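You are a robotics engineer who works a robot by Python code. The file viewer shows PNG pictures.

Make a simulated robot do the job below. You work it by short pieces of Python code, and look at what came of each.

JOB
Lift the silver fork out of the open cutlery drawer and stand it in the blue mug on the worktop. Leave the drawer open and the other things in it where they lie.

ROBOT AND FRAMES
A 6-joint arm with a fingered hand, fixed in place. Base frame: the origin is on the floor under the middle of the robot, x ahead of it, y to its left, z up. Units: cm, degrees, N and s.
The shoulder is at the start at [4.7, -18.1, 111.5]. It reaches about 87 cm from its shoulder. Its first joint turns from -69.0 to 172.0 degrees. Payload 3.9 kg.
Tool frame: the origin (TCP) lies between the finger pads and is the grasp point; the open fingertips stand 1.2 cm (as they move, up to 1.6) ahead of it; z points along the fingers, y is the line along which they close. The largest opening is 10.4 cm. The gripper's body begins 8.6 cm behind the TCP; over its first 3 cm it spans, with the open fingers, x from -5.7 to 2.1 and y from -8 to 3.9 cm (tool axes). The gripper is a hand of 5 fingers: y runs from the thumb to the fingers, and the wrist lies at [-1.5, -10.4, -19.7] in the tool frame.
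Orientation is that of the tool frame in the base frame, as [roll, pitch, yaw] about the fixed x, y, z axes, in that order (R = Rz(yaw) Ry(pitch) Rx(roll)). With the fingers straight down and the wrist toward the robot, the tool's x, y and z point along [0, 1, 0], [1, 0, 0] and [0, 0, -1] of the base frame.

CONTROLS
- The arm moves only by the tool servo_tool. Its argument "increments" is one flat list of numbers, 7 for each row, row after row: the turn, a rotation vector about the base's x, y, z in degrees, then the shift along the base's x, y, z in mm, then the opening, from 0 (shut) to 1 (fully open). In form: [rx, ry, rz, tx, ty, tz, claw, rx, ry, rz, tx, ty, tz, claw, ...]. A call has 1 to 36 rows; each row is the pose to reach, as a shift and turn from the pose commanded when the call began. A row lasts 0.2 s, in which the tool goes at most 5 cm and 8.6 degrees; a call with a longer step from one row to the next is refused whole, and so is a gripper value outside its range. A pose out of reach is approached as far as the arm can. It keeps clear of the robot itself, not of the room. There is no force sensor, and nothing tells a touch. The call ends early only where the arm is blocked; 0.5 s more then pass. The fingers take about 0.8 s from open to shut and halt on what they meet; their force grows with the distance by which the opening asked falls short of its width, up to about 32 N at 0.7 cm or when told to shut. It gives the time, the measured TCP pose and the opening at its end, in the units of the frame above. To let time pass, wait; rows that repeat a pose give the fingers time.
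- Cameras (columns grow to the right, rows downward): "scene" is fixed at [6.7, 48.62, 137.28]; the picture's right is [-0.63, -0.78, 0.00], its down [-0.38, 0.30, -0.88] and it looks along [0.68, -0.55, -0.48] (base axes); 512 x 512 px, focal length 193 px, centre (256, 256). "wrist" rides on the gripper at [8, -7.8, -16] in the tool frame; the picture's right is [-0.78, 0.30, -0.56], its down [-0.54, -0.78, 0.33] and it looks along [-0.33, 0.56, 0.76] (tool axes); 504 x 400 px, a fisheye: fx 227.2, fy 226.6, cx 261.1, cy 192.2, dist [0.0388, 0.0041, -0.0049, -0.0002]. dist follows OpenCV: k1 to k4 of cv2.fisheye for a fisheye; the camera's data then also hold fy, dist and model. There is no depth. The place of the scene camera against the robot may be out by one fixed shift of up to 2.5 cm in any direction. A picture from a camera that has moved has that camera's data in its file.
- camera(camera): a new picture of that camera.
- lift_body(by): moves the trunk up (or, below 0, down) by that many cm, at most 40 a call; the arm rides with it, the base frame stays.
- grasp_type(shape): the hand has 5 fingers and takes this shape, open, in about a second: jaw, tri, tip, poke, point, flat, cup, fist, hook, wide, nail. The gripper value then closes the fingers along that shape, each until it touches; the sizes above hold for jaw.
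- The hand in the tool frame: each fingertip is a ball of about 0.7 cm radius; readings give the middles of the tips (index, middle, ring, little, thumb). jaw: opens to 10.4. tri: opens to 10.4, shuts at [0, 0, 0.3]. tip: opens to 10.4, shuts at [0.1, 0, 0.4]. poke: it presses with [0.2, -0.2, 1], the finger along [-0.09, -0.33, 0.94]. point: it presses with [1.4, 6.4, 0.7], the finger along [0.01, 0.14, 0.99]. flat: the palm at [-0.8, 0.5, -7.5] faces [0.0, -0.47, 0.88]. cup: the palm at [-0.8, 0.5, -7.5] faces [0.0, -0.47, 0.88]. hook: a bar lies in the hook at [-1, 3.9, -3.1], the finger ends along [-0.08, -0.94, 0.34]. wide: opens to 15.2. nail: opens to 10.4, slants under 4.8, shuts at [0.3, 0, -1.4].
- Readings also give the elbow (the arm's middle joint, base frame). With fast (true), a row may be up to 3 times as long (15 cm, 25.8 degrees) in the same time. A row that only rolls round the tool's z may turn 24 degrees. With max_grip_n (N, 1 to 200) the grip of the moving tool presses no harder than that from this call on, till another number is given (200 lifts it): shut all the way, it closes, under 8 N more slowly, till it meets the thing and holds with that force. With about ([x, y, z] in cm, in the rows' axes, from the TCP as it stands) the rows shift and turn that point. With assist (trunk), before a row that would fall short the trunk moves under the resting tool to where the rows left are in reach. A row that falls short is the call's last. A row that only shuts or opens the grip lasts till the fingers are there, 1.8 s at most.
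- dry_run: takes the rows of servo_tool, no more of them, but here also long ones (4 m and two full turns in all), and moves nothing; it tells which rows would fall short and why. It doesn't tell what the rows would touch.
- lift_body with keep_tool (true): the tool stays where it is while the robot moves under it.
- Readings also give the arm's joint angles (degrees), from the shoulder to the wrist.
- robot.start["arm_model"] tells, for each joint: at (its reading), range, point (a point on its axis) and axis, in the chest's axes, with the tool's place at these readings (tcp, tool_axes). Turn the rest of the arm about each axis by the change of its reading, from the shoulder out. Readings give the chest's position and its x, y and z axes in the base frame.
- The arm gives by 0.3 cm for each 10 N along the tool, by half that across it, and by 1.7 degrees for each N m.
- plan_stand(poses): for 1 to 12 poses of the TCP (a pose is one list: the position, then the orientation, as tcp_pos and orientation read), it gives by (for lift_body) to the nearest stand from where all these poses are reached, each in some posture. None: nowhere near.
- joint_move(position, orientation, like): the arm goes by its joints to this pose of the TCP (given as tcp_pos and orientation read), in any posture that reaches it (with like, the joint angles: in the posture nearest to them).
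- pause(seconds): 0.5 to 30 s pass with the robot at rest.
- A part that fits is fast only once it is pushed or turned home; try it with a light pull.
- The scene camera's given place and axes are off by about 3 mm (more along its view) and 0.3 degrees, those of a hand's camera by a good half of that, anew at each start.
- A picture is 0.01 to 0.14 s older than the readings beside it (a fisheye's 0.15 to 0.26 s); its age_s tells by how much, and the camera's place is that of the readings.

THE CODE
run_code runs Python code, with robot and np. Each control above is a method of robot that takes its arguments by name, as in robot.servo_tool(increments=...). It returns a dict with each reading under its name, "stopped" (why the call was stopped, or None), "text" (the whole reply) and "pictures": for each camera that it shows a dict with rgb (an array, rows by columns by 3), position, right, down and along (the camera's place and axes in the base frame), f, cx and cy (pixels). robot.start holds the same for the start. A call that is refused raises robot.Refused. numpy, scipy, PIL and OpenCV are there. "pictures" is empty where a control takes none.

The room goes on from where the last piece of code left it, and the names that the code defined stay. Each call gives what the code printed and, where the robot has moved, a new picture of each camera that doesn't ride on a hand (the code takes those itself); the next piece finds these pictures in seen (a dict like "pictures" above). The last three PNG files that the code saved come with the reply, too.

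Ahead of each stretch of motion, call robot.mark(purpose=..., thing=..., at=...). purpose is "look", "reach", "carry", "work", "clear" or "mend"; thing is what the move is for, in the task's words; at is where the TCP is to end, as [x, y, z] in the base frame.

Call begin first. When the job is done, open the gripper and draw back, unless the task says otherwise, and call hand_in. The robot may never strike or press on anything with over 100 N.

Request:
begin()

```text
The code runs in /workdir/runs/start0.
t: 0.0
tcp_pos: [28.27, -39.76, 130.29]
orientation: [180.0, -0.1, 90.0]
grip_width: 10.36
shape: jaw
fingertips: [[0.53, 5.79, 0.35], [-1.12, 5.94, 0.44], [-2.8, 5.94, 0.05], [-4.34, 5.65, -1.99], [0.05, -5.85, 0.17]]
joint angles: [45.4, 144.4, 0.0, 104.7, 143.4, -78.4, 8.6]
elbow: [-9.26, -37.43, 134.51]
trunk travel left (down, up): [-22.5, 23.2]
chest position: [0.76, -0.34, 112.07]
chest axes: [[0.99, 0.0005, -0.1412], [0.0, 1.0, 0.0033], [0.1412, -0.0033, 0.99]]
at 0 s; pictures: scene
```

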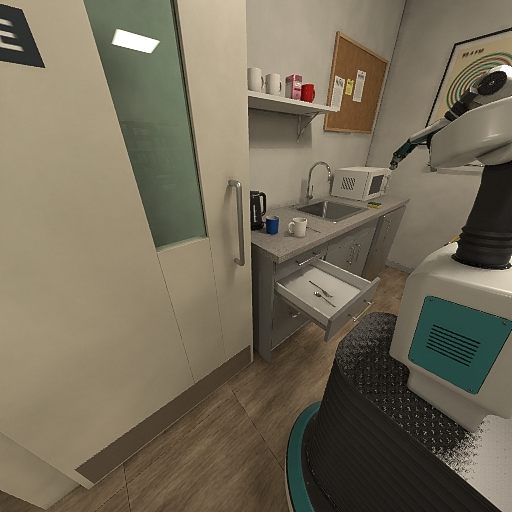

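```python
from PIL import Image
import cv2, json
print({k:v for k,v in robot.start.items() if k not in('pictures','text')})
s=robot.camera(camera='scene'); sc=s['pictures']['scene']
print({k:v for k,v in sc.items() if k!='rgb'})
w=robot.camera(camera='wrist'); wc=w['pictures']['wrist']
print({k:v for k,v in wc.items() if k!='rgb'})
Image.fromarray(wc['rgb']).resize((1008,800),Image.LANCZOS).save('w.png')
Image.fromarray(sc['rgb'][170:360,230:420]).resize((1140,1140),Image.BICUBIC).save('s.png')
```

```text
{'stopped': None, 't': 0.0, 'tcp_pos': [28.27, -39.76, 130.29], 'orientation': [180.0, -0.1, 90.0], 'grip_width': 10.36, 'shape': 'jaw', 'fingertips': [[0.53, 5.79, 0.35], [-1.12, 5.94, 0.44], [-2.8, 5.94, 0.05], [-4.34, 5.65, -1.99], [0.05, -5.85, 0.17]], 'joint angles': [45.4, 144.4, 0.0, 104.7, 143.4, -78.4, 8.6], 'elbow': [-9.26, -37.43, 134.51], 'trunk travel left (down, up)': [-22.5, 23.2], 'chest position': [0.76, -0.34, 112.07], 'chest axes': [[0.99, 0.0005, -0.1412], [0.0, 1.0, 0.0033], [0.1412, -0.0033, 0.99]], 'arm_model': {'at': [45.43, 144.39, 0.0, 104.7, 143.43, -78.4, 8.61], 'range': [[-66.0, 170.0], [-23.0, 147.0], [0.0, 0.0], [2.0, 144.0], [-164.0, 164.0], [-115.0, 115.0], [-172.0, 172.0]], 'point': [[3.99, -10.79, 0.14], [3.99, -17.76, 0.17], [-1.76, -23.52, 5.85], [-13.09, -36.95, 21.24], [-6.22, -37.18, 28.71], [11.44, -40.2, 40.6], [15.34, -40.23, 36.72]], 'axis': [[-0.0005, -1.0, 0.0033], [-0.7018, -0.002, -0.7124], [0.0, 0.0, 0.0], [-0.4144, 0.8146, 0.4059], [0.8259, 0.1491, 0.5438], [0.1049, -0.9882, 0.1116], [0.7088, -0.0044, -0.7054]], 'slides': [False, False, False, False, False, False, False], 'tcp': [24.57, -38.81, 22.55], 'tool_axes': [[0.0006, 1.0, -0.0056], [0.9899, 0.0002, 0.1415], [0.1415, -0.0057, -0.9899]]}}
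{'position': array([  6.7 ,  48.62, 137.28]), 'right': array([-0.6301, -0.7765,  0.    ]), 'down': array([-0.3755,  0.3047, -0.8753]), 'along': array([ 0.6797, -0.5515, -0.4836]), 'f': 192.7, 'cx': 256.0, 'cy': 256.0, 'age_s': 0.113}
{'position': array([ 20.42, -31.64, 146.61]), 'right': array([ 0.2964, -0.7764,  0.5561]), 'down': array([-0.776 , -0.5352, -0.3336]), 'along': array([ 0.5568, -0.3327, -0.7611]), 'f': 227.2, 'cx': 261.1, 'cy': 192.2, 'fy': 226.6, 'dist': array([ 0.0388,  0.0041, -0.0049, -0.0002]), 'model': 'fisheye', 'age_s': 0.255}
at 0 s; pictures: w.png, s.png
```

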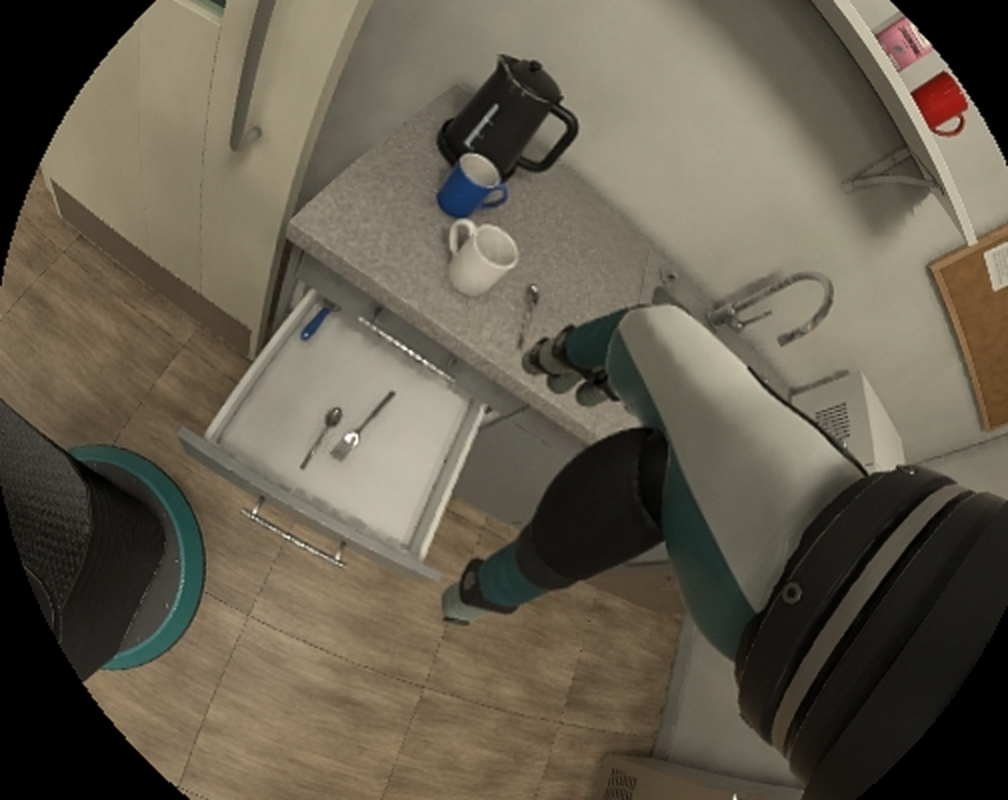

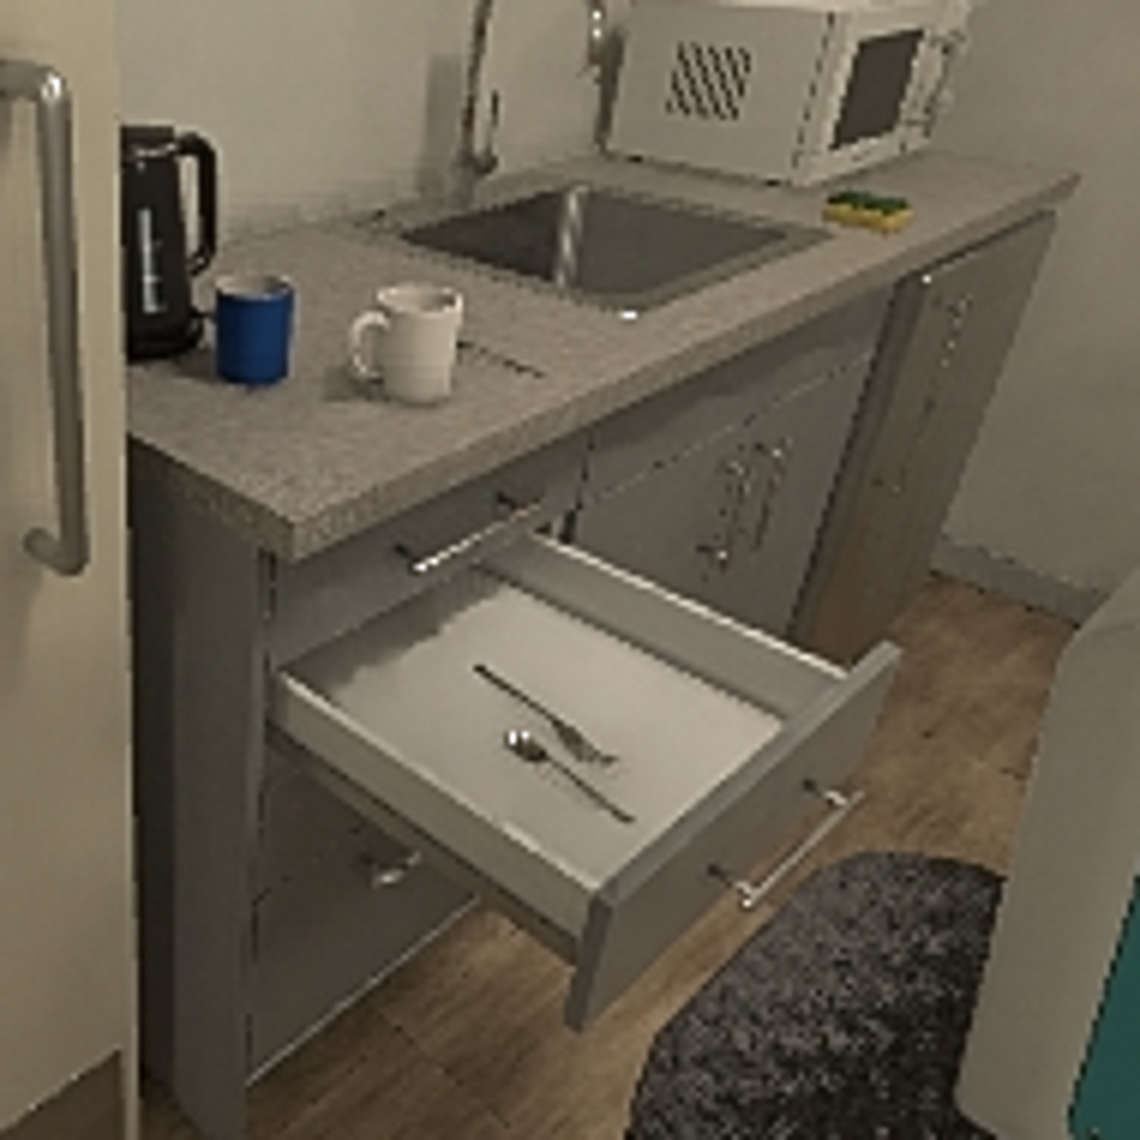

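```python
from scipy.spatial.transform import Rotation as Rot
def ray(c,u,v):
    if c.get('model')=='fisheye':
        K=np.array([[c['f'],0,c['cx']],[0,c['fy'],c['cy']],[0,0,1]])
        xd=(u-c['cx'])/c['f']; yd=(v-c['cy'])/c['fy']; td=np.hypot(xd,yd); th=td
        k=c['dist']
        for i in range(20):
            th=td/(1+k[0]*th**2+k[1]*th**4+k[2]*th**6+k[3]*th**8)
        d=np.array([np.sin(th)*xd/td,np.sin(th)*yd/td,np.cos(th)])
    else:
        d=np.array([(u-c['cx'])/c['f'],(v-c['cy'])/c['f'],1])
    d=d[0]*np.array(c['right'])+d[1]*np.array(c['down'])+d[2]*np.array(c['along'])
    return np.array(c['position'],float),d/np.linalg.norm(d)
def proj(c,p):
    q=np.array(p,float)-c['position']; x,y,z=q@c['right'],q@c['down'],q@c['along']
    if c.get('model')=='fisheye':
        r=np.hypot(x,y); th=np.arctan2(r,z); k=c['dist']
        td=th*(1+k[0]*th**2+k[1]*th**4+k[2]*th**6+k[3]*th**8)
        return np.array([c['cx']+c['f']*td*x/r,c['cy']+c['fy']*td*y/r])
    return np.array([c['cx']+c['f']*x/z,c['cy']+c['f']*y/z])
def tri(*rs):
    A=np.zeros((3,3));b=np.zeros(3)
    for o,d in rs:
        M=np.eye(3)-np.outer(d,d);A+=M;b+=M@o
    p=np.linalg.solve(A,b)
    return p.round(2),[round(float(np.linalg.norm(np.cross(p-o,d))),2) for o,d in rs]
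def onz(r,z):
    o,d=r; return (o+d*(z-o[2])/d[2]).round(2)
def crop(c,x0,y0,x1,y1,k,name,pts=None):
    im=np.array(Image.fromarray(c['rgb'][y0:y1,x0:x1]).resize(((x1-x0)*k,(y1-y0)*k),Image.BICUBIC))
    if pts is not None:
        for p in pts:
            u,v=proj(c,p); cv2.circle(im,(int((u-x0+.5)*k),int((v-y0+.5)*k)),3,(255,0,0),-1)
    Image.fromarray(im).save(name)
crop(wc,80,130,260,300,6,'a.png')
crop(wc,190,10,300,190,6,'b.png')
crop(sc,255,205,325,245,14,'c.png')
sc0,wc0=sc,wc
```

```text
at 0 s; pictures: a.png, b.png, c.png
```

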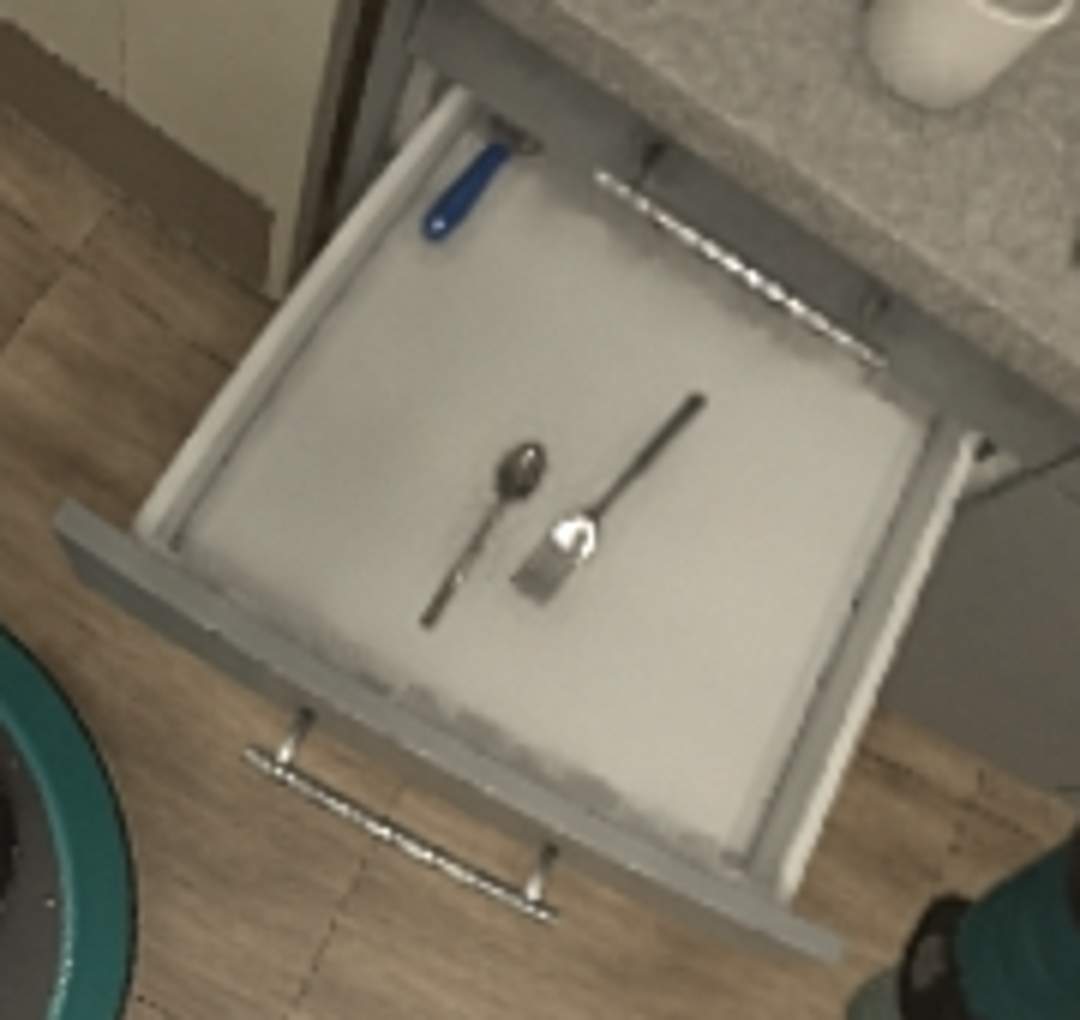

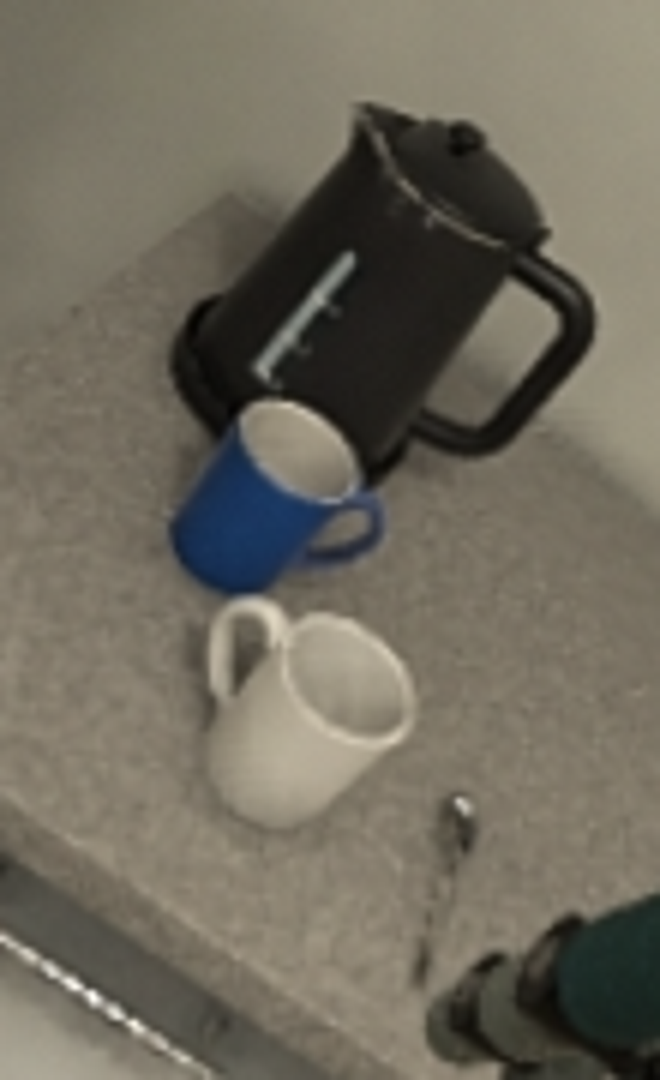

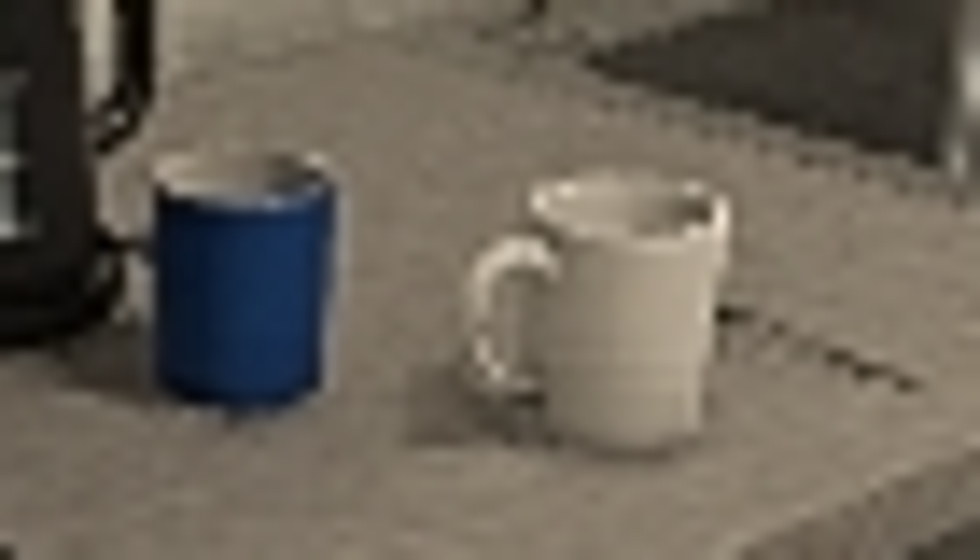

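```python
def W(x,y,x0=80,y0=130,k=6,c=None): return ray(c or wc0,x0+x/k-.5,y0+y/k-.5)
def S(x,y,x0=230,y0=170,k=6,c=None): return ray(c or sc0,x0+x/k-.5,y0+y/k-.5)
P={
'fork handle end':(W(700,397),S(476,667)),
'fork tines':(W(527,592),S(612,762)),
'fork neck':(W(592,518),S(553,720)),
'spoon bowl':(W(521,471),S(524,745)),
'spoon end':(W(426,627),S(633,820)),
'front left top':(W(60,510),S(597,893)),
'front right top':(W(843,950),S(895,648)),
'handle L':(W(247,750),S(745,903)),
'handle R':(W(553,917),S(862,795)),
'upper handle L':(W(598,177),S(415,570)),
'upper handle R':(W(885,365),S(540,505)),
'blue rim':(W(299,452,190,10),S(245,180,255,205,14)),
'white rim':(W(348,680,190,10),S(630,210,255,205,14)),
'worktop corner':(ray(wc0,288/2,221/2),S(296,522)),
'spoon2 end':(W(420,985,190,10),S(543,375)),
}
for k,v in P.items(): print(k,tri(*v))
```

```text
fork handle end (array([ 62.79, -41.71,  62.88]), [1.02, 1.02])
fork tines (array([ 44.37, -37.87,  64.28]), [0.95, 0.95])
fork neck (array([ 51.23, -39.14,  64.01]), [1.37, 1.37])
spoon bowl (array([ 51.15, -33.83,  63.91]), [1.07, 1.07])
spoon end (array([ 39.44, -33.61,  63.25]), [0.89, 0.89])
front left top (array([ 32.28, -13.78,  73.26]), [1.06, 1.06])
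front right top (array([ 31.83, -61.79,  73.88]), [0.69, 0.69])
handle L (array([ 27.32, -28.15,  66.91]), [0.79, 0.79])
handle R (array([ 27.03, -47.43,  67.38]), [0.56, 0.56])
upper handle L (array([ 62.32, -28.3 ,  80.32]), [1.11, 1.11])
upper handle R (array([ 62.4 , -48.07,  80.51]), [1.13, 1.13])
blue rim (array([ 87.43, -29.99, 100.75]), [1.09, 1.09])
white rim (array([ 73.87, -39.2 , 100.99]), [1.15, 1.15])
worktop corner (array([ 62.28, -11.47,  91.42]), [0.94, 0.94])
spoon2 end (array([ 67.5 , -52.59,  92.04]), [1.06, 1.06])
at 0 s; pictures: none, as the robot has not moved
```

```python
from scipy.optimize import least_squares
AM=robot.start['arm_model']
q0=np.array(AM['at']); rng=np.array(AM['range']); PT=np.array(AM['point']); AX=np.array(AM['axis'])
def fk(q,chest):
    cp,ca=chest
    R=np.eye(3);t=np.zeros(3);pts=[]
    for i in range(7):
        pts.append(R@PT[i]+t)
        if np.linalg.norm(AX[i])<.5: continue
        Ri=Rot.from_rotvec(np.radians(q[i]-q0[i])*AX[i]/np.linalg.norm(AX[i])).as_matrix()
        t=t+R@(PT[i]-Ri@PT[i]); R=R@Ri
    p=R@np.array(AM['tcp'])+t; Rt=R@np.array(AM['tool_axes']).T
    C=np.array(ca).T
    return C@p+cp, C@Rt, np.array([C@x+cp for x in pts])
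ch0=(np.array(robot.start['chest position']),np.array(robot.start['chest axes']))
print(fk(q0,ch0))
idx=[0,1,3,4,5,6]
def ik(p,R,chest,seed):
    def f(x):
        q=np.zeros(7);q[idx]=x
        pp,RR,_=fk(q,chest)
        return np.r_[pp-p,20*Rot.from_matrix(R@RR.T).as_rotvec()]
    r=least_squares(f,np.clip(np.array(seed)[idx],rng[idx,0]+.01,rng[idx,1]-.01),bounds=(rng[idx,0],rng[idx,1]),max_nfev=80)
    q=np.zeros(7);q[idx]=r.x
    return q,np.linalg.norm(r.fun)
def iks(p,R,chest,n=14):
    out=[];g=np.random.default_rng(0);best=(None,1e9)
    for i in range(n):
        q,e=ik(p,R,chest,g.uniform(rng[:,0],rng[:,1]))
        if e<best[1]: best=(q,e)
        if e<.05 and not any(np.abs(q-o).max()<3 for o in out): out.append(q)
    return out,best
def eul(R): return Rot.from_matrix(R).as_euler('xyz',degrees=True).round(2).tolist()
def RR(o): return Rot.from_euler('xyz',o,degrees=True).as_matrix()
def rv(v): return Rot.from_rotvec(np.radians(v)).as_matrix()
def frame(x,z):
    x=np.array(x,float);z=np.array(z,float);z/=np.linalg.norm(z);x-=z*(x@z);x/=np.linalg.norm(x)
    return np.c_[x,np.cross(z,x),z]
np.set_printoptions(precision=2,suppress=True,linewidth=150)
fd=np.array([np.cos(np.radians(-12)),np.sin(np.radians(-12)),0])
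cands={'gA':([53,-39.5,63.5],frame(-fd,[0,0,-1])),'gB':([53,-39.5,63.5],frame(fd,[0,0,-1]))}
for az in (-20,0,20,45,70):
    z=[np.cos(np.radians(az)),np.sin(np.radians(az)),0]
    cands['up%d'%az]=([87.4,-30,106],frame([0,0,1],z))
    cands['dn%d'%az]=([87.4,-30,106],frame([0,0,-1],z))
for k,(p,R) in cands.items():
    o,b=iks(np.array(p),R,ch0,8)
    print(k,[x.round(0) for x in o],round(b[1],1), robot.plan_stand(poses=[list(p)+eul(R)])['text'])
```

```text
(array([ 28.26836 , -39.21213 , 130.797143]), array([[-1.96720000e-04,  9.99980800e-01,  3.11120000e-04],
       [ 1.00001878e+00,  2.28000000e-04, -2.36258000e-03],
       [-2.32872000e-03,  3.11780000e-04, -9.99999610e-01]]), array([[  4.729868, -11.128467, 111.609605],
       [  4.734104, -18.098566, 111.616304],
       [ -0.15638 , -23.880185, 118.032396],
       [ -9.200012, -37.366637, 134.823973],
       [ -1.343948, -37.617853, 141.24847 ],
       [ 17.81832 , -40.66826 , 150.516012],
       [ 21.131464, -40.683506, 146.124033]]))
gA [] 0.2 by: -20.0
gB [array([ 38.,   6.,   0.,  56., -31., -92.,  99.])] 0.0 by: -10.0
solution.py:74: UserWarning: Gimbal lock detected. Setting third angle to zero since it is not possible to uniquely determine all angles.
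up-20 [] 2.6 by: None
dn-20 [array([  74.,   11.,    0.,   49.,   52.,  -35., -131.]), array([ 78.,  14.,   0.,  21., -88.,  30.,   3.])] 0.0 by: -20.0
up0 [array([  81.,    2.,    0.,   11.,  -98.,  -35., -169.])] 0.0 by: -20.0
dn0 [] 1.6 by: None
up20 [] 0.6 by: -20.0
dn20 [] 7.0 by: None
up45 [array([ 93.,  16.,   0.,   9.,  83., -24.,   9.])] 0.0 by: -20.0
dn45 [] 13.1 by: None
up70 [] 4.9 by: None
dn70 [] 19.5 by: None
at 0 s; pictures: scene
```

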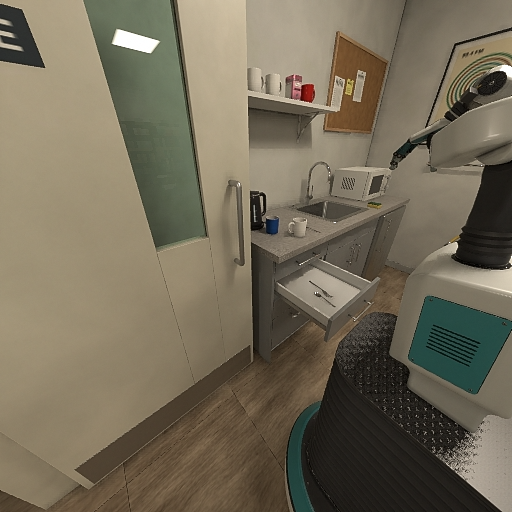

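```python
import warnings; warnings.filterwarnings('ignore')
def placeR(az,lean,sgn):
    a=np.radians(az);l=np.radians(lean)
    h=np.array([np.cos(a),np.sin(a),0])
    z=h*np.cos(l)-np.array([0,0,1])*np.sin(l)
    return frame([0,0,sgn],z)
gA=([55,-40,63],frame(-fd,[0,0,-1]))
for az in (-55,-45,-35,-25):
    R=placeR(az,20,-1)
    print('dn',az,robot.plan_stand(poses=[list(gA[0])+eul(gA[1]),[85,-28.5,104]+eul(R),[85,-28.5,116]+eul(R)])['text'])
for az in (10,25,40):
    R=placeR(az,20,1)
    print('up',az,robot.plan_stand(poses=[list(gA[0])+eul(gA[1]),[85,-30,104]+eul(R),[85,-30,116]+eul(R)])['text'])
R0=RR(robot.start['orientation']);p0=np.array(robot.start['tcp_pos'])
def row(p,R,g,pc,Rc): return list(np.degrees(Rot.from_matrix(R@Rc.T).as_rotvec()))+list((np.array(p)-pc)*10)+[g]
print(robot.dry_run(increments=row([50,-40,85],gA[1],1,p0,R0)+row(gA[0],gA[1],1,p0,R0))['text'])
print('door',onz(ray(sc0,253,362),0),onz(ray(sc0,95,485),0))
```

```text
dn -55 by: None
dn -45 by: -10.0
dn -35 by: -10.0
dn -25 by: None
up 10 by: -10.0
up 25 by: -10.0
up 40 by: -10.0
would fall short: row 1, 2 (row 1: the arm can't take that pose from this posture; short by 37.2 cm and 58.0 degrees; the last pose is in reach with the trunk moved by -10.0 cm; with assist the robot looks for a place from which the rows are in reach)
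fingertips at the last pose, as now bent (base frame): [[55.6, -34.0, 63.0], [57.3, -34.2, 62.9], [59.0, -34.6, 63.3], [60.4, -35.1, 65.2], [53.8, -45.6, 63.1]]
door [75.4  -4.27  0.  ] [75.16 90.    0.  ]
at 0 s; pictures: scene
```

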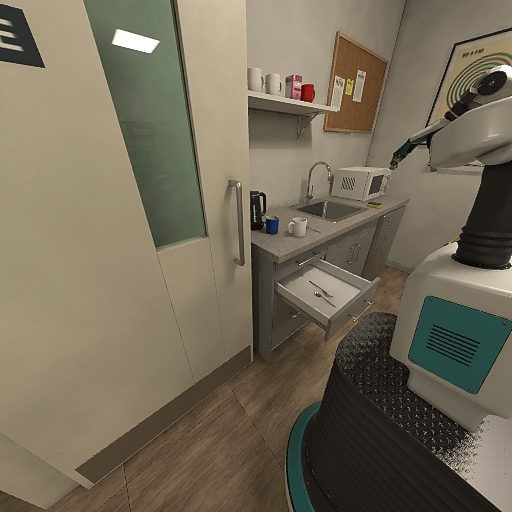

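```python
import time
t0=time.time()
# how far ahead can a straight-arm pose go at each trunk height?
q=np.array([85,5,0,10,0,0,0.]); p,R,pts=fk(q,ch0); print(p,pts[5])
for dx in (0,2,4,6,8,10,13,16):
    print(dx,robot.plan_stand(poses=[list(p+[dx,0,0])+eul(R)]*2)['text'],end='; ')
print(time.time()-t0)
for dz,dx in ((-10,4),(-15,6)):
    ch=(ch0[0]+[dx,0,dz],(rv([0,4,0])@ch0[1].T).T)
    print('lift',dz)
    for k,(p,R) in {'pre':([50,-40,80],gA[1]),'gA':gA,'dn-40':([85,-28.5,104],placeR(-40,20,-1)),'dn-40hi':([85,-28.5,116],placeR(-40,20,-1)),'up25':([85,-30,105],placeR(25,20,1))}.items():
        o,b=iks(np.array(p),R,ch,16)
        print(k,round(b[1],1))
        for x in o: print('   ',x.round(0),'elbow',fk(x,ch)[2][3])
```

```text
[ 88.82 -30.22  97.83] [ 66.97 -29.77 102.56]
0 by: -20.0; 2 by: -20.0; 4 by: -20.0; 6 by: None; 8 by: None; 10 by: None; 13 by: None; 16 by: None; 1.2377350330352783
lift -10
pre 0.0
    [-27. 118.   0.  80. -13.  63.  69.] elbow [ 20.95 -47.2  111.66]
    [ 47.  54.   0.  70. -95. 110.  99.] elbow [ 22.24 -44.8   86.94]
    [  43.   57.    0.   95.   96. -107.  -56.] elbow [ 20.62 -45.71  87.22]
gA 0.0
    [  48.   40.    0.   44. -112.   98.   76.] elbow [ 25.83 -39.54  82.62]
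    [  44.   37.    0.   70.   70. -103.  -80.] elbow [ 25.44 -37.81  80.48]
dn-40 0.0
    [ 82.   1.   0.  64.  -1. -60. -77.] elbow [ 40.86 -18.54  93.03]
    [  83.   15.    0.   60. -164.   58.   95.] elbow [ 39.86 -26.55  93.56]
dn-40hi 0.0
    [101.   1.   0.  48.  -1. -63. -77.] elbow [ 41.81 -18.49 103.93]
up25 0.0
    [ 79.   5.   0.  65.  -9. -59.  87.] elbow [ 40.16 -21.18  91.15]
lift -15
pre 0.0
    [-15. 114.   0.  82. -23.  69.  78.] elbow [ 19.38 -48.39 106.87]
    [ 49.  58.   0.  74. -89. 113. 105.] elbow [ 23.59 -46.11  83.98]
    [  45.   63.    0.   99.  105. -107.  -51.] elbow [ 21.18 -47.7   85.49]
gA 0.0
    [ -54.  144.    0.   64. -156.  -62. -125.] elbow [ 36.33 -37.7  104.23]
    [-53. 129.   0.  72.  14.  56.  47.] elbow [ 30.92 -43.79 102.26]
    [  44.   45.    0.   56. -106.  102.   85.] elbow [ 25.52 -41.57  78.09]
    [  41.   43.    0.   82.   79. -104.  -71.] elbow [ 24.84 -40.75  76.57]
dn-40 0.0
    [ 86.   1.   0.  67.  -0. -67. -77.] elbow [ 43.36 -18.55  90.3 ]
dn-40hi 0.0
    [107.   1.   0.  46.  -1. -67. -77.] elbow [ 43.37 -18.48 102.31]
up25 0.0
    [ 83.   6.   0.  69.  -8. -66.  85.] elbow [ 42.78 -21.28  88.33]
at 0 s; pictures: scene
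```

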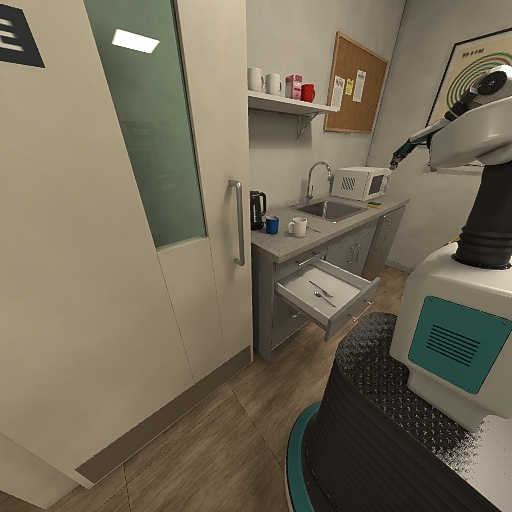

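```python
crop(sc0,372,40,512,230,6,'a.png',pts=list(fk(q0,ch0)[2])+[p0])
for dz,dx,dp in ((0,0,0),(-4,1.5,1.5),(-6,2.5,2.5),(-8,3.2,3),(-10,4,4)):
    ch=(ch0[0]+[dx,0,dz],(rv([0,dp,0])@ch0[1].T).T)
    print('lift',dz)
    for k,(p,R,seed) in {'pre':([50,-40,78],gA[1],[43,57,0,95,96,-107,-56]),'gA':([55,-40,62.5],gA[1],[44,37,0,70,70,-103,-80]),'dn-40':([85,-28.5,104],placeR(-40,20,-1),[82,1,0,64,-1,-60,-77]),'dn-40hi':([85,-28.5,116],placeR(-40,20,-1),[101,1,0,48,-1,-63,-77]),'dn-35hi':([86,-29,116],placeR(-35,10,-1),[101,1,0,48,-1,-63,-77])}.items():
        x,e=ik(np.array(p),R,ch,seed)
        print('   ',k,round(e,2),x.round(0),'elbow',fk(x,ch)[2][3],'wrist',fk(x,ch)[2][5])
```

```text
lift 0
    pre 0.0 [  39.   41.    0.   79.   76. -105.  -73.] elbow [ 20.1  -39.89  91.79] wrist [ 49.3  -50.52  97.72]
    gA 1.01 [  61.   26.    0.   20.   51.  -85. -109.] elbow [ 30.28 -32.61  96.1 ] wrist [ 53.14 -49.72  82.74]
    dn-40 0.0 [ 74.   1.   0.  51.  -1. -43. -77.] elbow [ 36.22 -18.5  101.01] wrist [ 64.49 -24.92 112.16]
    dn-40hi 0.0 [ 89.   1.   0.  43.  -1. -50. -77.] elbow [ 37.88 -18.48 109.48] wrist [ 64.49 -24.92 124.16]
    dn-35hi 0.0 [ 84.   2.   0.  49.   7. -43. -89.] elbow [ 37.55 -19.49 106.65] wrist [ 64.32 -26.56 120.91]
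lift -4
    pre 0.0 [  39.   47.    0.   87.   83. -106.  -66.] elbow [ 20.   -42.14  89.18] wrist [ 49.3  -50.52  97.72]
    gA 0.0 [ 52.  29.   0.  45.  58. -96. -96.] elbow [ 27.91 -34.29  88.24] wrist [ 54.3  -50.52  82.22]
    dn-40 0.0 [ 77.   1.   0.  57.  -1. -50. -77.] elbow [ 37.88 -18.52  97.46] wrist [ 64.49 -24.92 112.16]
    dn-40hi 0.0 [ 94.   1.   0.  46.  -1. -56. -77.] elbow [ 39.43 -18.48 106.96] wrist [ 64.49 -24.92 124.16]
    dn-35hi 0.0 [ 88.   2.   0.  52.   6. -49. -88.] elbow [ 39.21 -19.52 103.89] wrist [ 64.32 -26.56 120.91]
lift -6
    pre 0.0 [  39.   50.    0.   90.   88. -106.  -63.] elbow [ 19.95 -43.48  88.19] wrist [ 49.3  -50.52  97.72]
    gA 0.0 [ 48.  32.   0.  56.  62. -99. -90.] elbow [ 26.64 -35.5   84.86] wrist [ 54.3  -50.52  82.22]
    dn-40 0.0 [ 78.   1.   0.  61.  -1. -54. -77.] elbow [ 38.96 -18.53  95.66] wrist [ 64.49 -24.91 112.16]
    dn-40hi 0.0 [ 96.   1.   0.  48.  -1. -59. -77.] elbow [ 40.43 -18.49 105.6 ] wrist [ 64.49 -24.91 124.16]
    dn-35hi 0.0 [ 90.   2.   0.  54.   6. -52. -88.] elbow [ 40.26 -19.54 102.43] wrist [ 64.32 -26.56 120.91]
lift -8
    pre 0.0 [  40.   53.    0.   93.   91. -106.  -60.] elbow [ 20.03 -44.49  87.28] wrist [ 49.3  -50.52  97.72]
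    gA 0.0 [  46.   34.    0.   63.   66. -101.  -85.] elbow [ 25.97 -36.53  82.48] wrist [ 54.3  -50.52  82.22]
    dn-40 0.0 [ 80.   1.   0.  62.  -1. -57. -77.] elbow [ 39.86 -18.53  94.34] wrist [ 64.49 -24.91 112.16]
    dn-40hi 0.0 [ 98.   1.   0.  48.  -1. -61. -77.] elbow [ 41.09 -18.49 104.76] wrist [ 64.49 -24.91 124.16]
    dn-35hi 0.0 [ 93.   3.   0.  55.   6. -54. -88.] elbow [ 41.04 -19.55 101.47] wrist [ 64.32 -26.56 120.91]
lift -10
    pre 0.0 [  41.   56.    0.   95.   95. -105.  -58.] elbow [ 20.13 -45.54  86.5 ] wrist [ 49.3  -50.52  97.72]
    gA 0.0 [  44.   36.    0.   70.   69. -102.  -81.] elbow [ 25.48 -37.66  80.38] wrist [ 54.3  -50.52  82.22]
    dn-40 0.0 [ 82.   1.   0.  64.  -1. -60. -77.] elbow [ 40.86 -18.54  93.03] wrist [ 64.49 -24.91 112.16]
    dn-40hi 0.0 [101.   1.   0.  48.  -1. -63. -77.] elbow [ 41.81 -18.49 103.93] wrist [ 64.49 -24.91 124.16]
    dn-35hi 0.0 [ 96.   3.   0.  55.   6. -57. -88.] elbow [ 41.87 -19.55 100.51] wrist [ 64.32 -26.56 120.91]
at 0 s; pictures: a.png
```

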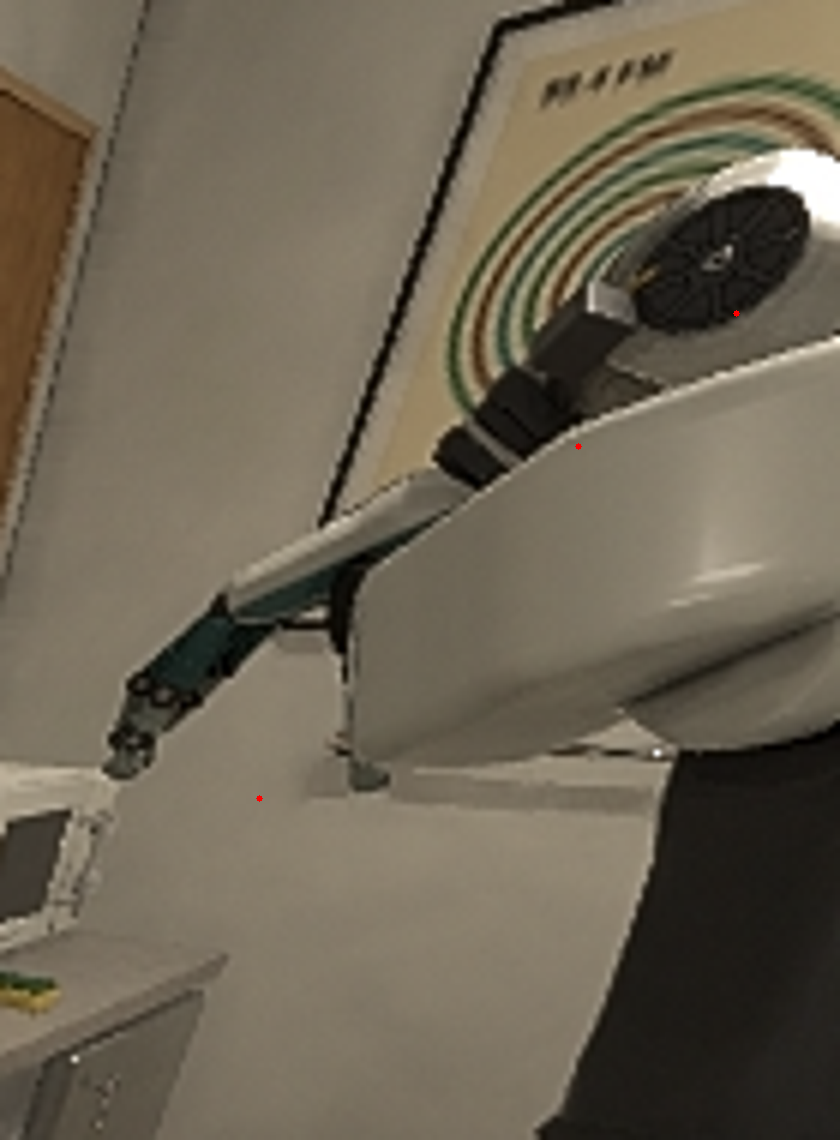

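```python
def jpath(qa,qb,ch,n): return [fk(qa+(qb-qa)*s,ch) for s in np.linspace(0,1,n+1)[1:]]
def camclear(q,ch):
    p,R,pts=fk(q,ch); c=p+R@[8,-7.8,-16]; a,b=pts[3],pts[5]; d=(b-a)/np.linalg.norm(b-a)
    return np.linalg.norm(np.cross(c-a,d)).round(1)
for tgt in ([50,-40,80],[54,-40,68]):
    qp,e=ik(np.array(tgt),gA[1],ch0,[39,41,0,79,76,-105,-73]); print(qp,e,camclear(qp,ch0))
    J=jpath(q0,qp,ch0,12)
    rows=[]
    for p,R,pts in J: rows+=row(p,R,1,p0,R0)
    print(np.array([np.r_[j[0],j[2][3]] for j in J]))
    print(robot.dry_run(increments=rows)['text'])
```

```text
[  40.1    42.31    0.     80.98   77.86 -106.79  -70.31] 2.3873822941214066e-14 2.0
[[ 29.7  -42.46 128.87  -7.13 -41.13 132.41]
 [ 31.42 -45.48 126.35  -4.79 -44.39 129.55]
 [ 33.38 -48.14 123.24  -2.24 -47.08 126.3 ]
 [ 35.52 -50.31 119.56   0.47 -49.12 122.72]
 [ 37.76 -51.88 115.37   3.27 -50.48 118.9 ]
 [ 40.04 -52.75 110.73   6.09 -51.13 114.91]
 [ 42.27 -52.82 105.74   8.87 -51.06 110.84]
 [ 44.38 -52.04 100.51  11.56 -50.25 106.78]
 [ 46.28 -50.36  95.18  14.09 -48.74 102.82]
 [ 47.89 -47.78  89.89  16.4  -46.56  99.06]
 [ 49.15 -44.31  84.78  18.46 -43.75  95.57]
 [ 50.   -40.    80.    20.23 -40.38  92.44]]
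every row is in reach
fingertips at the last pose, as now bent (base frame): [[50.6, -34.0, 80.0], [52.3, -34.2, 79.9], [54.0, -34.6, 80.3], [55.4, -35.1, 82.2], [48.8, -45.6, 80.1]]
[ 51.31  29.51   0.    45.95  57.98 -97.17 -94.68] 7.219002596897963e-14 5.3
[[ 29.99 -44.18 130.48  -7.2  -41.57 131.88]
 [ 32.   -49.16 128.96  -4.76 -45.12 128.45]
 [ 34.31 -53.86 126.13  -1.92 -47.92 124.66]
 [ 36.91 -57.95 122.     1.24 -49.89 120.61]
 [ 39.73 -61.06 116.63   4.62 -50.98 116.42]
 [ 42.68 -62.89 110.23   8.15 -51.14 112.2 ]
 [ 45.62 -63.17 103.04  11.72 -50.39 108.09]
 [ 48.39 -61.76  95.43  15.22 -48.74 104.18]
 [ 50.78 -58.59  87.76  18.56 -46.23 100.6 ]
 [ 52.62 -53.77  80.41  21.63 -42.94  97.43]
 [ 53.73 -47.47  73.72  24.35 -38.96  94.77]
 [ 54.   -40.    68.    26.62 -34.4   92.66]]
every row is in reach
fingertips at the last pose, as now bent (base frame): [[54.6, -34.0, 68.0], [56.3, -34.2, 67.9], [58.0, -34.6, 68.3], [59.4, -35.1, 70.2], [52.8, -45.6, 68.1]]
at 0 s; pictures: scene
```

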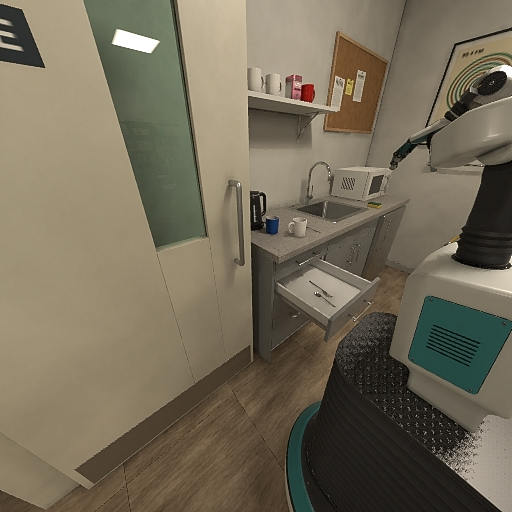

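```python
robot.mark(purpose='reach',thing='silver fork',at=[55,-40,63])
r=robot.lift_body(by=-5); print(r['text'])
r=robot.grasp_type(shape='nail'); print(r['text'])
def chest(r): return (np.array(r['chest position']),np.array(r['chest axes']))
def snap():
    w=robot.camera(camera='wrist'); s=robot.camera(camera='scene')
    return w['pictures']['wrist'],s['pictures']['scene']
wc1,sc1=snap()
Image.fromarray(wc1['rgb']).resize((1008,800),Image.LANCZOS).save('w.png')
```

```text
t: 1.3
tcp_pos: [28.21, -39.74, 125.55]
orientation: [-180.0, 0.1, 89.8]
grip_width: 10.36
shape: jaw
fingertips: [[0.53, 5.79, 0.35], [-1.12, 5.94, 0.44], [-2.8, 5.94, 0.05], [-4.34, 5.65, -1.99], [0.05, -5.85, 0.17]]
joint angles: [51.6, 144.5, 0.0, 104.7, 143.7, -80.8, 8.5]
elbow: [-8.61, -37.26, 128.56]
trunk travel left (down, up): [-17.5, 28.2]
chest position: [2.34, -0.38, 106.67]
chest axes: [[0.9787, 0.0006, -0.2053], [0.0, 1.0, 0.0031], [0.2053, -0.0031, 0.9787]]
t: 2.2
tcp_pos: [28.2, -39.8, 125.43]
orientation: [-179.9, 0.1, 89.8]
grip_width: 9.77
shape: nail
fingertips: [[0.05, 5.79, 0.23], [-0.88, -0.31, -4.57], [-2.47, -0.62, -5.07], [-3.75, -0.93, -5.58], [0.05, -5.85, 0.17]]
joint angles: [51.4, 144.6, 0.0, 104.6, 143.8, -80.8, 8.4]
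elbow: [-8.49, -37.28, 128.67]
trunk travel left (down, up): [-17.5, 28.2]
chest position: [2.38, -0.41, 106.67]
chest axes: [[0.9786, 0.0007, -0.2056], [0.0, 1.0, 0.0033], [0.2056, -0.0032, 0.9786]]
at 3 s; pictures: scene, w.png
```

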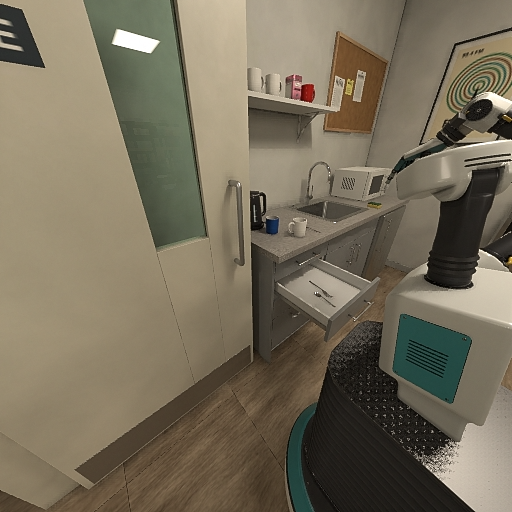

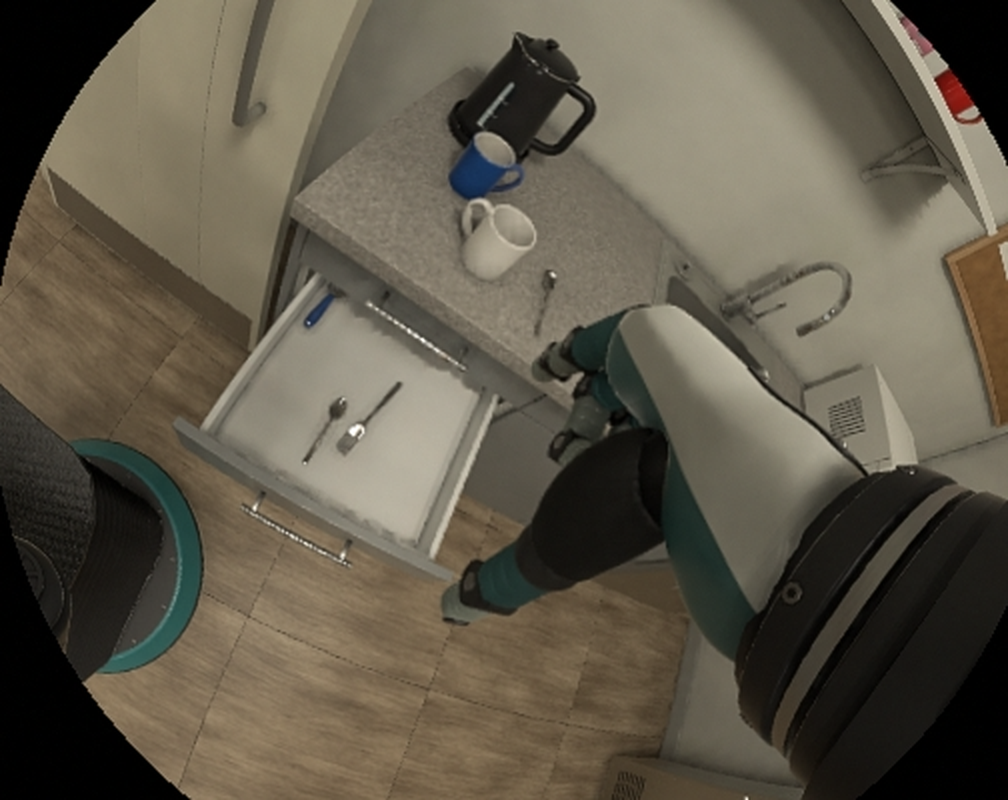

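```python
ch=chest(r); qc=np.array(r['joint angles']); pc=np.array(r['tcp_pos']); Rc=RR(r['orientation'])
print(fk(qc,ch)[0],pc)
def graspR(az,phi):
    f=np.array([np.cos(np.radians(az)),np.sin(np.radians(az)),0]);ph=np.radians(phi)
    return frame(-f,f*np.sin(ph)+np.array([0,0,-np.cos(ph)]))
for phi in (0,6,10):
  for tgt in ([51,-40,84],[52,-40,78],[54,-40,70],[55,-40,62]):
    q,e=ik(np.array(tgt),graspR(-12,phi),ch,[39,41,0,79,76,-105,-73]); P_=fk(q,ch)[2]
    print(phi,tgt,round(e,2),q.round(0),camclear(q,ch),'elbow',P_[3],'wrist',P_[5])
Rg=graspR(-12,6)
qp,e=ik(np.array([52,-40,77]),Rg,ch,[39,41,0,79,76,-105,-73])
J=jpath(qc,qp,ch,12)
print(np.array([np.r_[j[0],eul(j[1]),j[2][5],camclear(qc+(qp-qc)*(i+1)/12,ch)] for i,j in enumerate(J)]))
rows=[]
for p,R,pts in J: rows+=row(p,R,1,pc,Rc)
for t in ([54,-40,70],[55,-40,65],[55,-40,61]): rows+=row(t,Rg,1,pc,Rc)
print(robot.dry_run(increments=rows)['text'])
```

```text
[ 28.24 -39.31 125.65] [ 28.2  -39.8  125.43]
0 [51, -40, 84] 0.0 [  51.   47.    0.   87.   86. -114.  -59.] 2.0 elbow [ 22.77 -42.45  90.35] wrist [ 50.3  -50.52 103.72]
0 [52, -40, 78] 0.0 [  47.   43.    0.   82.   80. -110.  -67.] 1.6 elbow [ 22.78 -40.81  88.06] wrist [ 51.3  -50.52  97.72]
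0 [54, -40, 70] 0.0 [  48.   36.    0.   69.   68. -105.  -79.] 2.6 elbow [ 24.71 -37.51  86.17] wrist [ 53.3  -50.52  89.72]
0 [55, -40, 62] 0.0 [ 53.  30.   0.  49.  59. -97. -94.] 5.1 elbow [ 27.36 -34.71  86.27] wrist [ 54.3  -50.52  81.72]
6 [51, -40, 84] 0.0 [  45.   52.    0.   93.   89. -106.  -61.] 2.7 elbow [ 20.13 -44.16  90.55] wrist [ 48.27 -50.09 103.77]
6 [52, -40, 78] 0.0 [  42.   47.    0.   89.   83. -102.  -68.] 2.7 elbow [ 20.18 -42.41  87.96] wrist [ 49.28 -50.09  97.77]
6 [54, -40, 70] 0.0 [ 43.  39.   0.  77.  72. -99. -79.] 3.5 elbow [ 22.07 -38.85  85.26] wrist [ 51.28 -50.09  89.77]
6 [55, -40, 62] 0.0 [ 45.  32.   0.  60.  64. -93. -92.] 5.4 elbow [ 24.18 -35.85  84.23] wrist [ 52.28 -50.09  81.77]
10 [51, -40, 84] 0.0 [ 42.  55.   0.  97.  91. -99. -62.] 3.4 elbow [ 18.25 -45.36  91.05] wrist [ 46.93 -49.81 103.68]
10 [52, -40, 78] 0.0 [ 38.  50.   0.  93.  85. -97. -69.] 3.6 elbow [ 18.4  -43.52  88.19] wrist [ 47.93 -49.81  97.68]
10 [54, -40, 70] 0.0 [ 39.  41.   0.  81.  74. -95. -79.] 4.2 elbow [ 20.32 -39.74  84.92] wrist [ 49.93 -49.81  89.68]
10 [55, -40, 62] 0.0 [ 41.  34.   0.  66.  67. -90. -92.] 5.8 elbow [ 22.28 -36.58  83.37] wrist [ 50.93 -49.81  81.68]
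[[  29.96  -42.22  123.55 -179.18    1.96   97.07   19.98  -44.28  143.46   10.3 ]
 [  31.95  -44.87  120.96 -178.55    3.28  103.98   22.39  -47.61  140.99   10.  ]
 [  34.14  -47.16  117.89 -178.01    4.34  110.71   25.01  -50.59  138.01    9.6 ]
 [  36.47  -49.    114.34 -177.56    5.14  117.27   27.8   -53.12  134.54    9.1 ]
 [  38.88  -50.3   110.37 -177.22    5.73  123.7    30.71  -55.13  130.63    8.4 ]
 [  41.29  -51.    106.03 -177.01    6.1   130.02   33.67  -56.54  126.32    7.7 ]
 [  43.63  -51.02  101.39 -176.94    6.3   136.28   36.63  -57.29  121.69    6.8 ]
 [  45.84  -50.33   96.53 -177.05    6.34  142.52   39.52  -57.35  116.81    6.  ]
 [  47.84  -48.88   91.56 -177.38    6.26  148.77   42.29  -56.66  111.78    5.1 ]
 [  49.57  -46.67   86.56 -177.96    6.14  155.09   44.87  -55.22  106.69    4.2 ]
 [  50.97  -43.7    81.67 -178.82    6.02  161.49   47.22  -53.03  101.65    3.4 ]
 [  52.    -40.     77.   -180.      6.    168.     49.28  -50.09   96.77    2.8 ]]
would fall short: row 6 (row 6: the arm can't take that pose from this posture; short by 0.9 cm and 1.0 degrees; another posture of the arm reaches the last pose; with assist the robot looks for a place from which the rows are in reach)
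fingertips at the last pose, as now bent (base frame): [[56.3, -34.1, 60.9], [55.4, -40.2, 65.9], [56.8, -40.8, 66.9], [57.8, -41.1, 67.6], [53.9, -45.6, 60.9]]
at 5 s; pictures: scene
```

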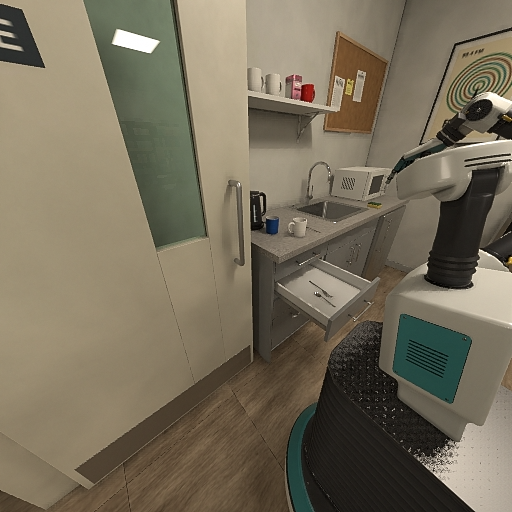

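```python
tgt=[52.5,-40,76]
qp,e=ik(np.array(tgt),Rg,ch,qp)
r=robot.joint_move(position=tgt,orientation=eul(Rg),like=[float(x) for x in qp]); print(r['text'])
wc2,sc2=snap()
Image.fromarray(wc2['rgb']).resize((1260,1000),Image.LANCZOS).save('w.png')
crop(sc2,250,170,440,360,6,'s.png')
```

```text
t: 11.8
tcp_pos: [52.5, -40.02, 76.05]
orientation: [-179.9, 5.9, 167.9]
grip_width: 9.77
shape: nail
fingertips: [[0.05, 5.79, 0.23], [-0.9, -0.47, -4.69], [-2.43, -0.76, -5.42], [-3.6, -0.78, -6.09], [0.04, -6.02, 0.23]]
joint angles: [41.1, 45.3, 0.0, 87.7, 80.3, -101.8, -69.2]
elbow: [20.46, -41.8, 87.33]
trunk travel left (down, up): [-17.5, 28.2]
chest position: [2.69, -0.38, 106.78]
chest axes: [[0.9784, 0.0008, -0.2066], [0.0, 1.0, 0.0037], [0.2066, -0.0036, 0.9784]]
at 12 s; pictures: scene, w.png, s.png
```

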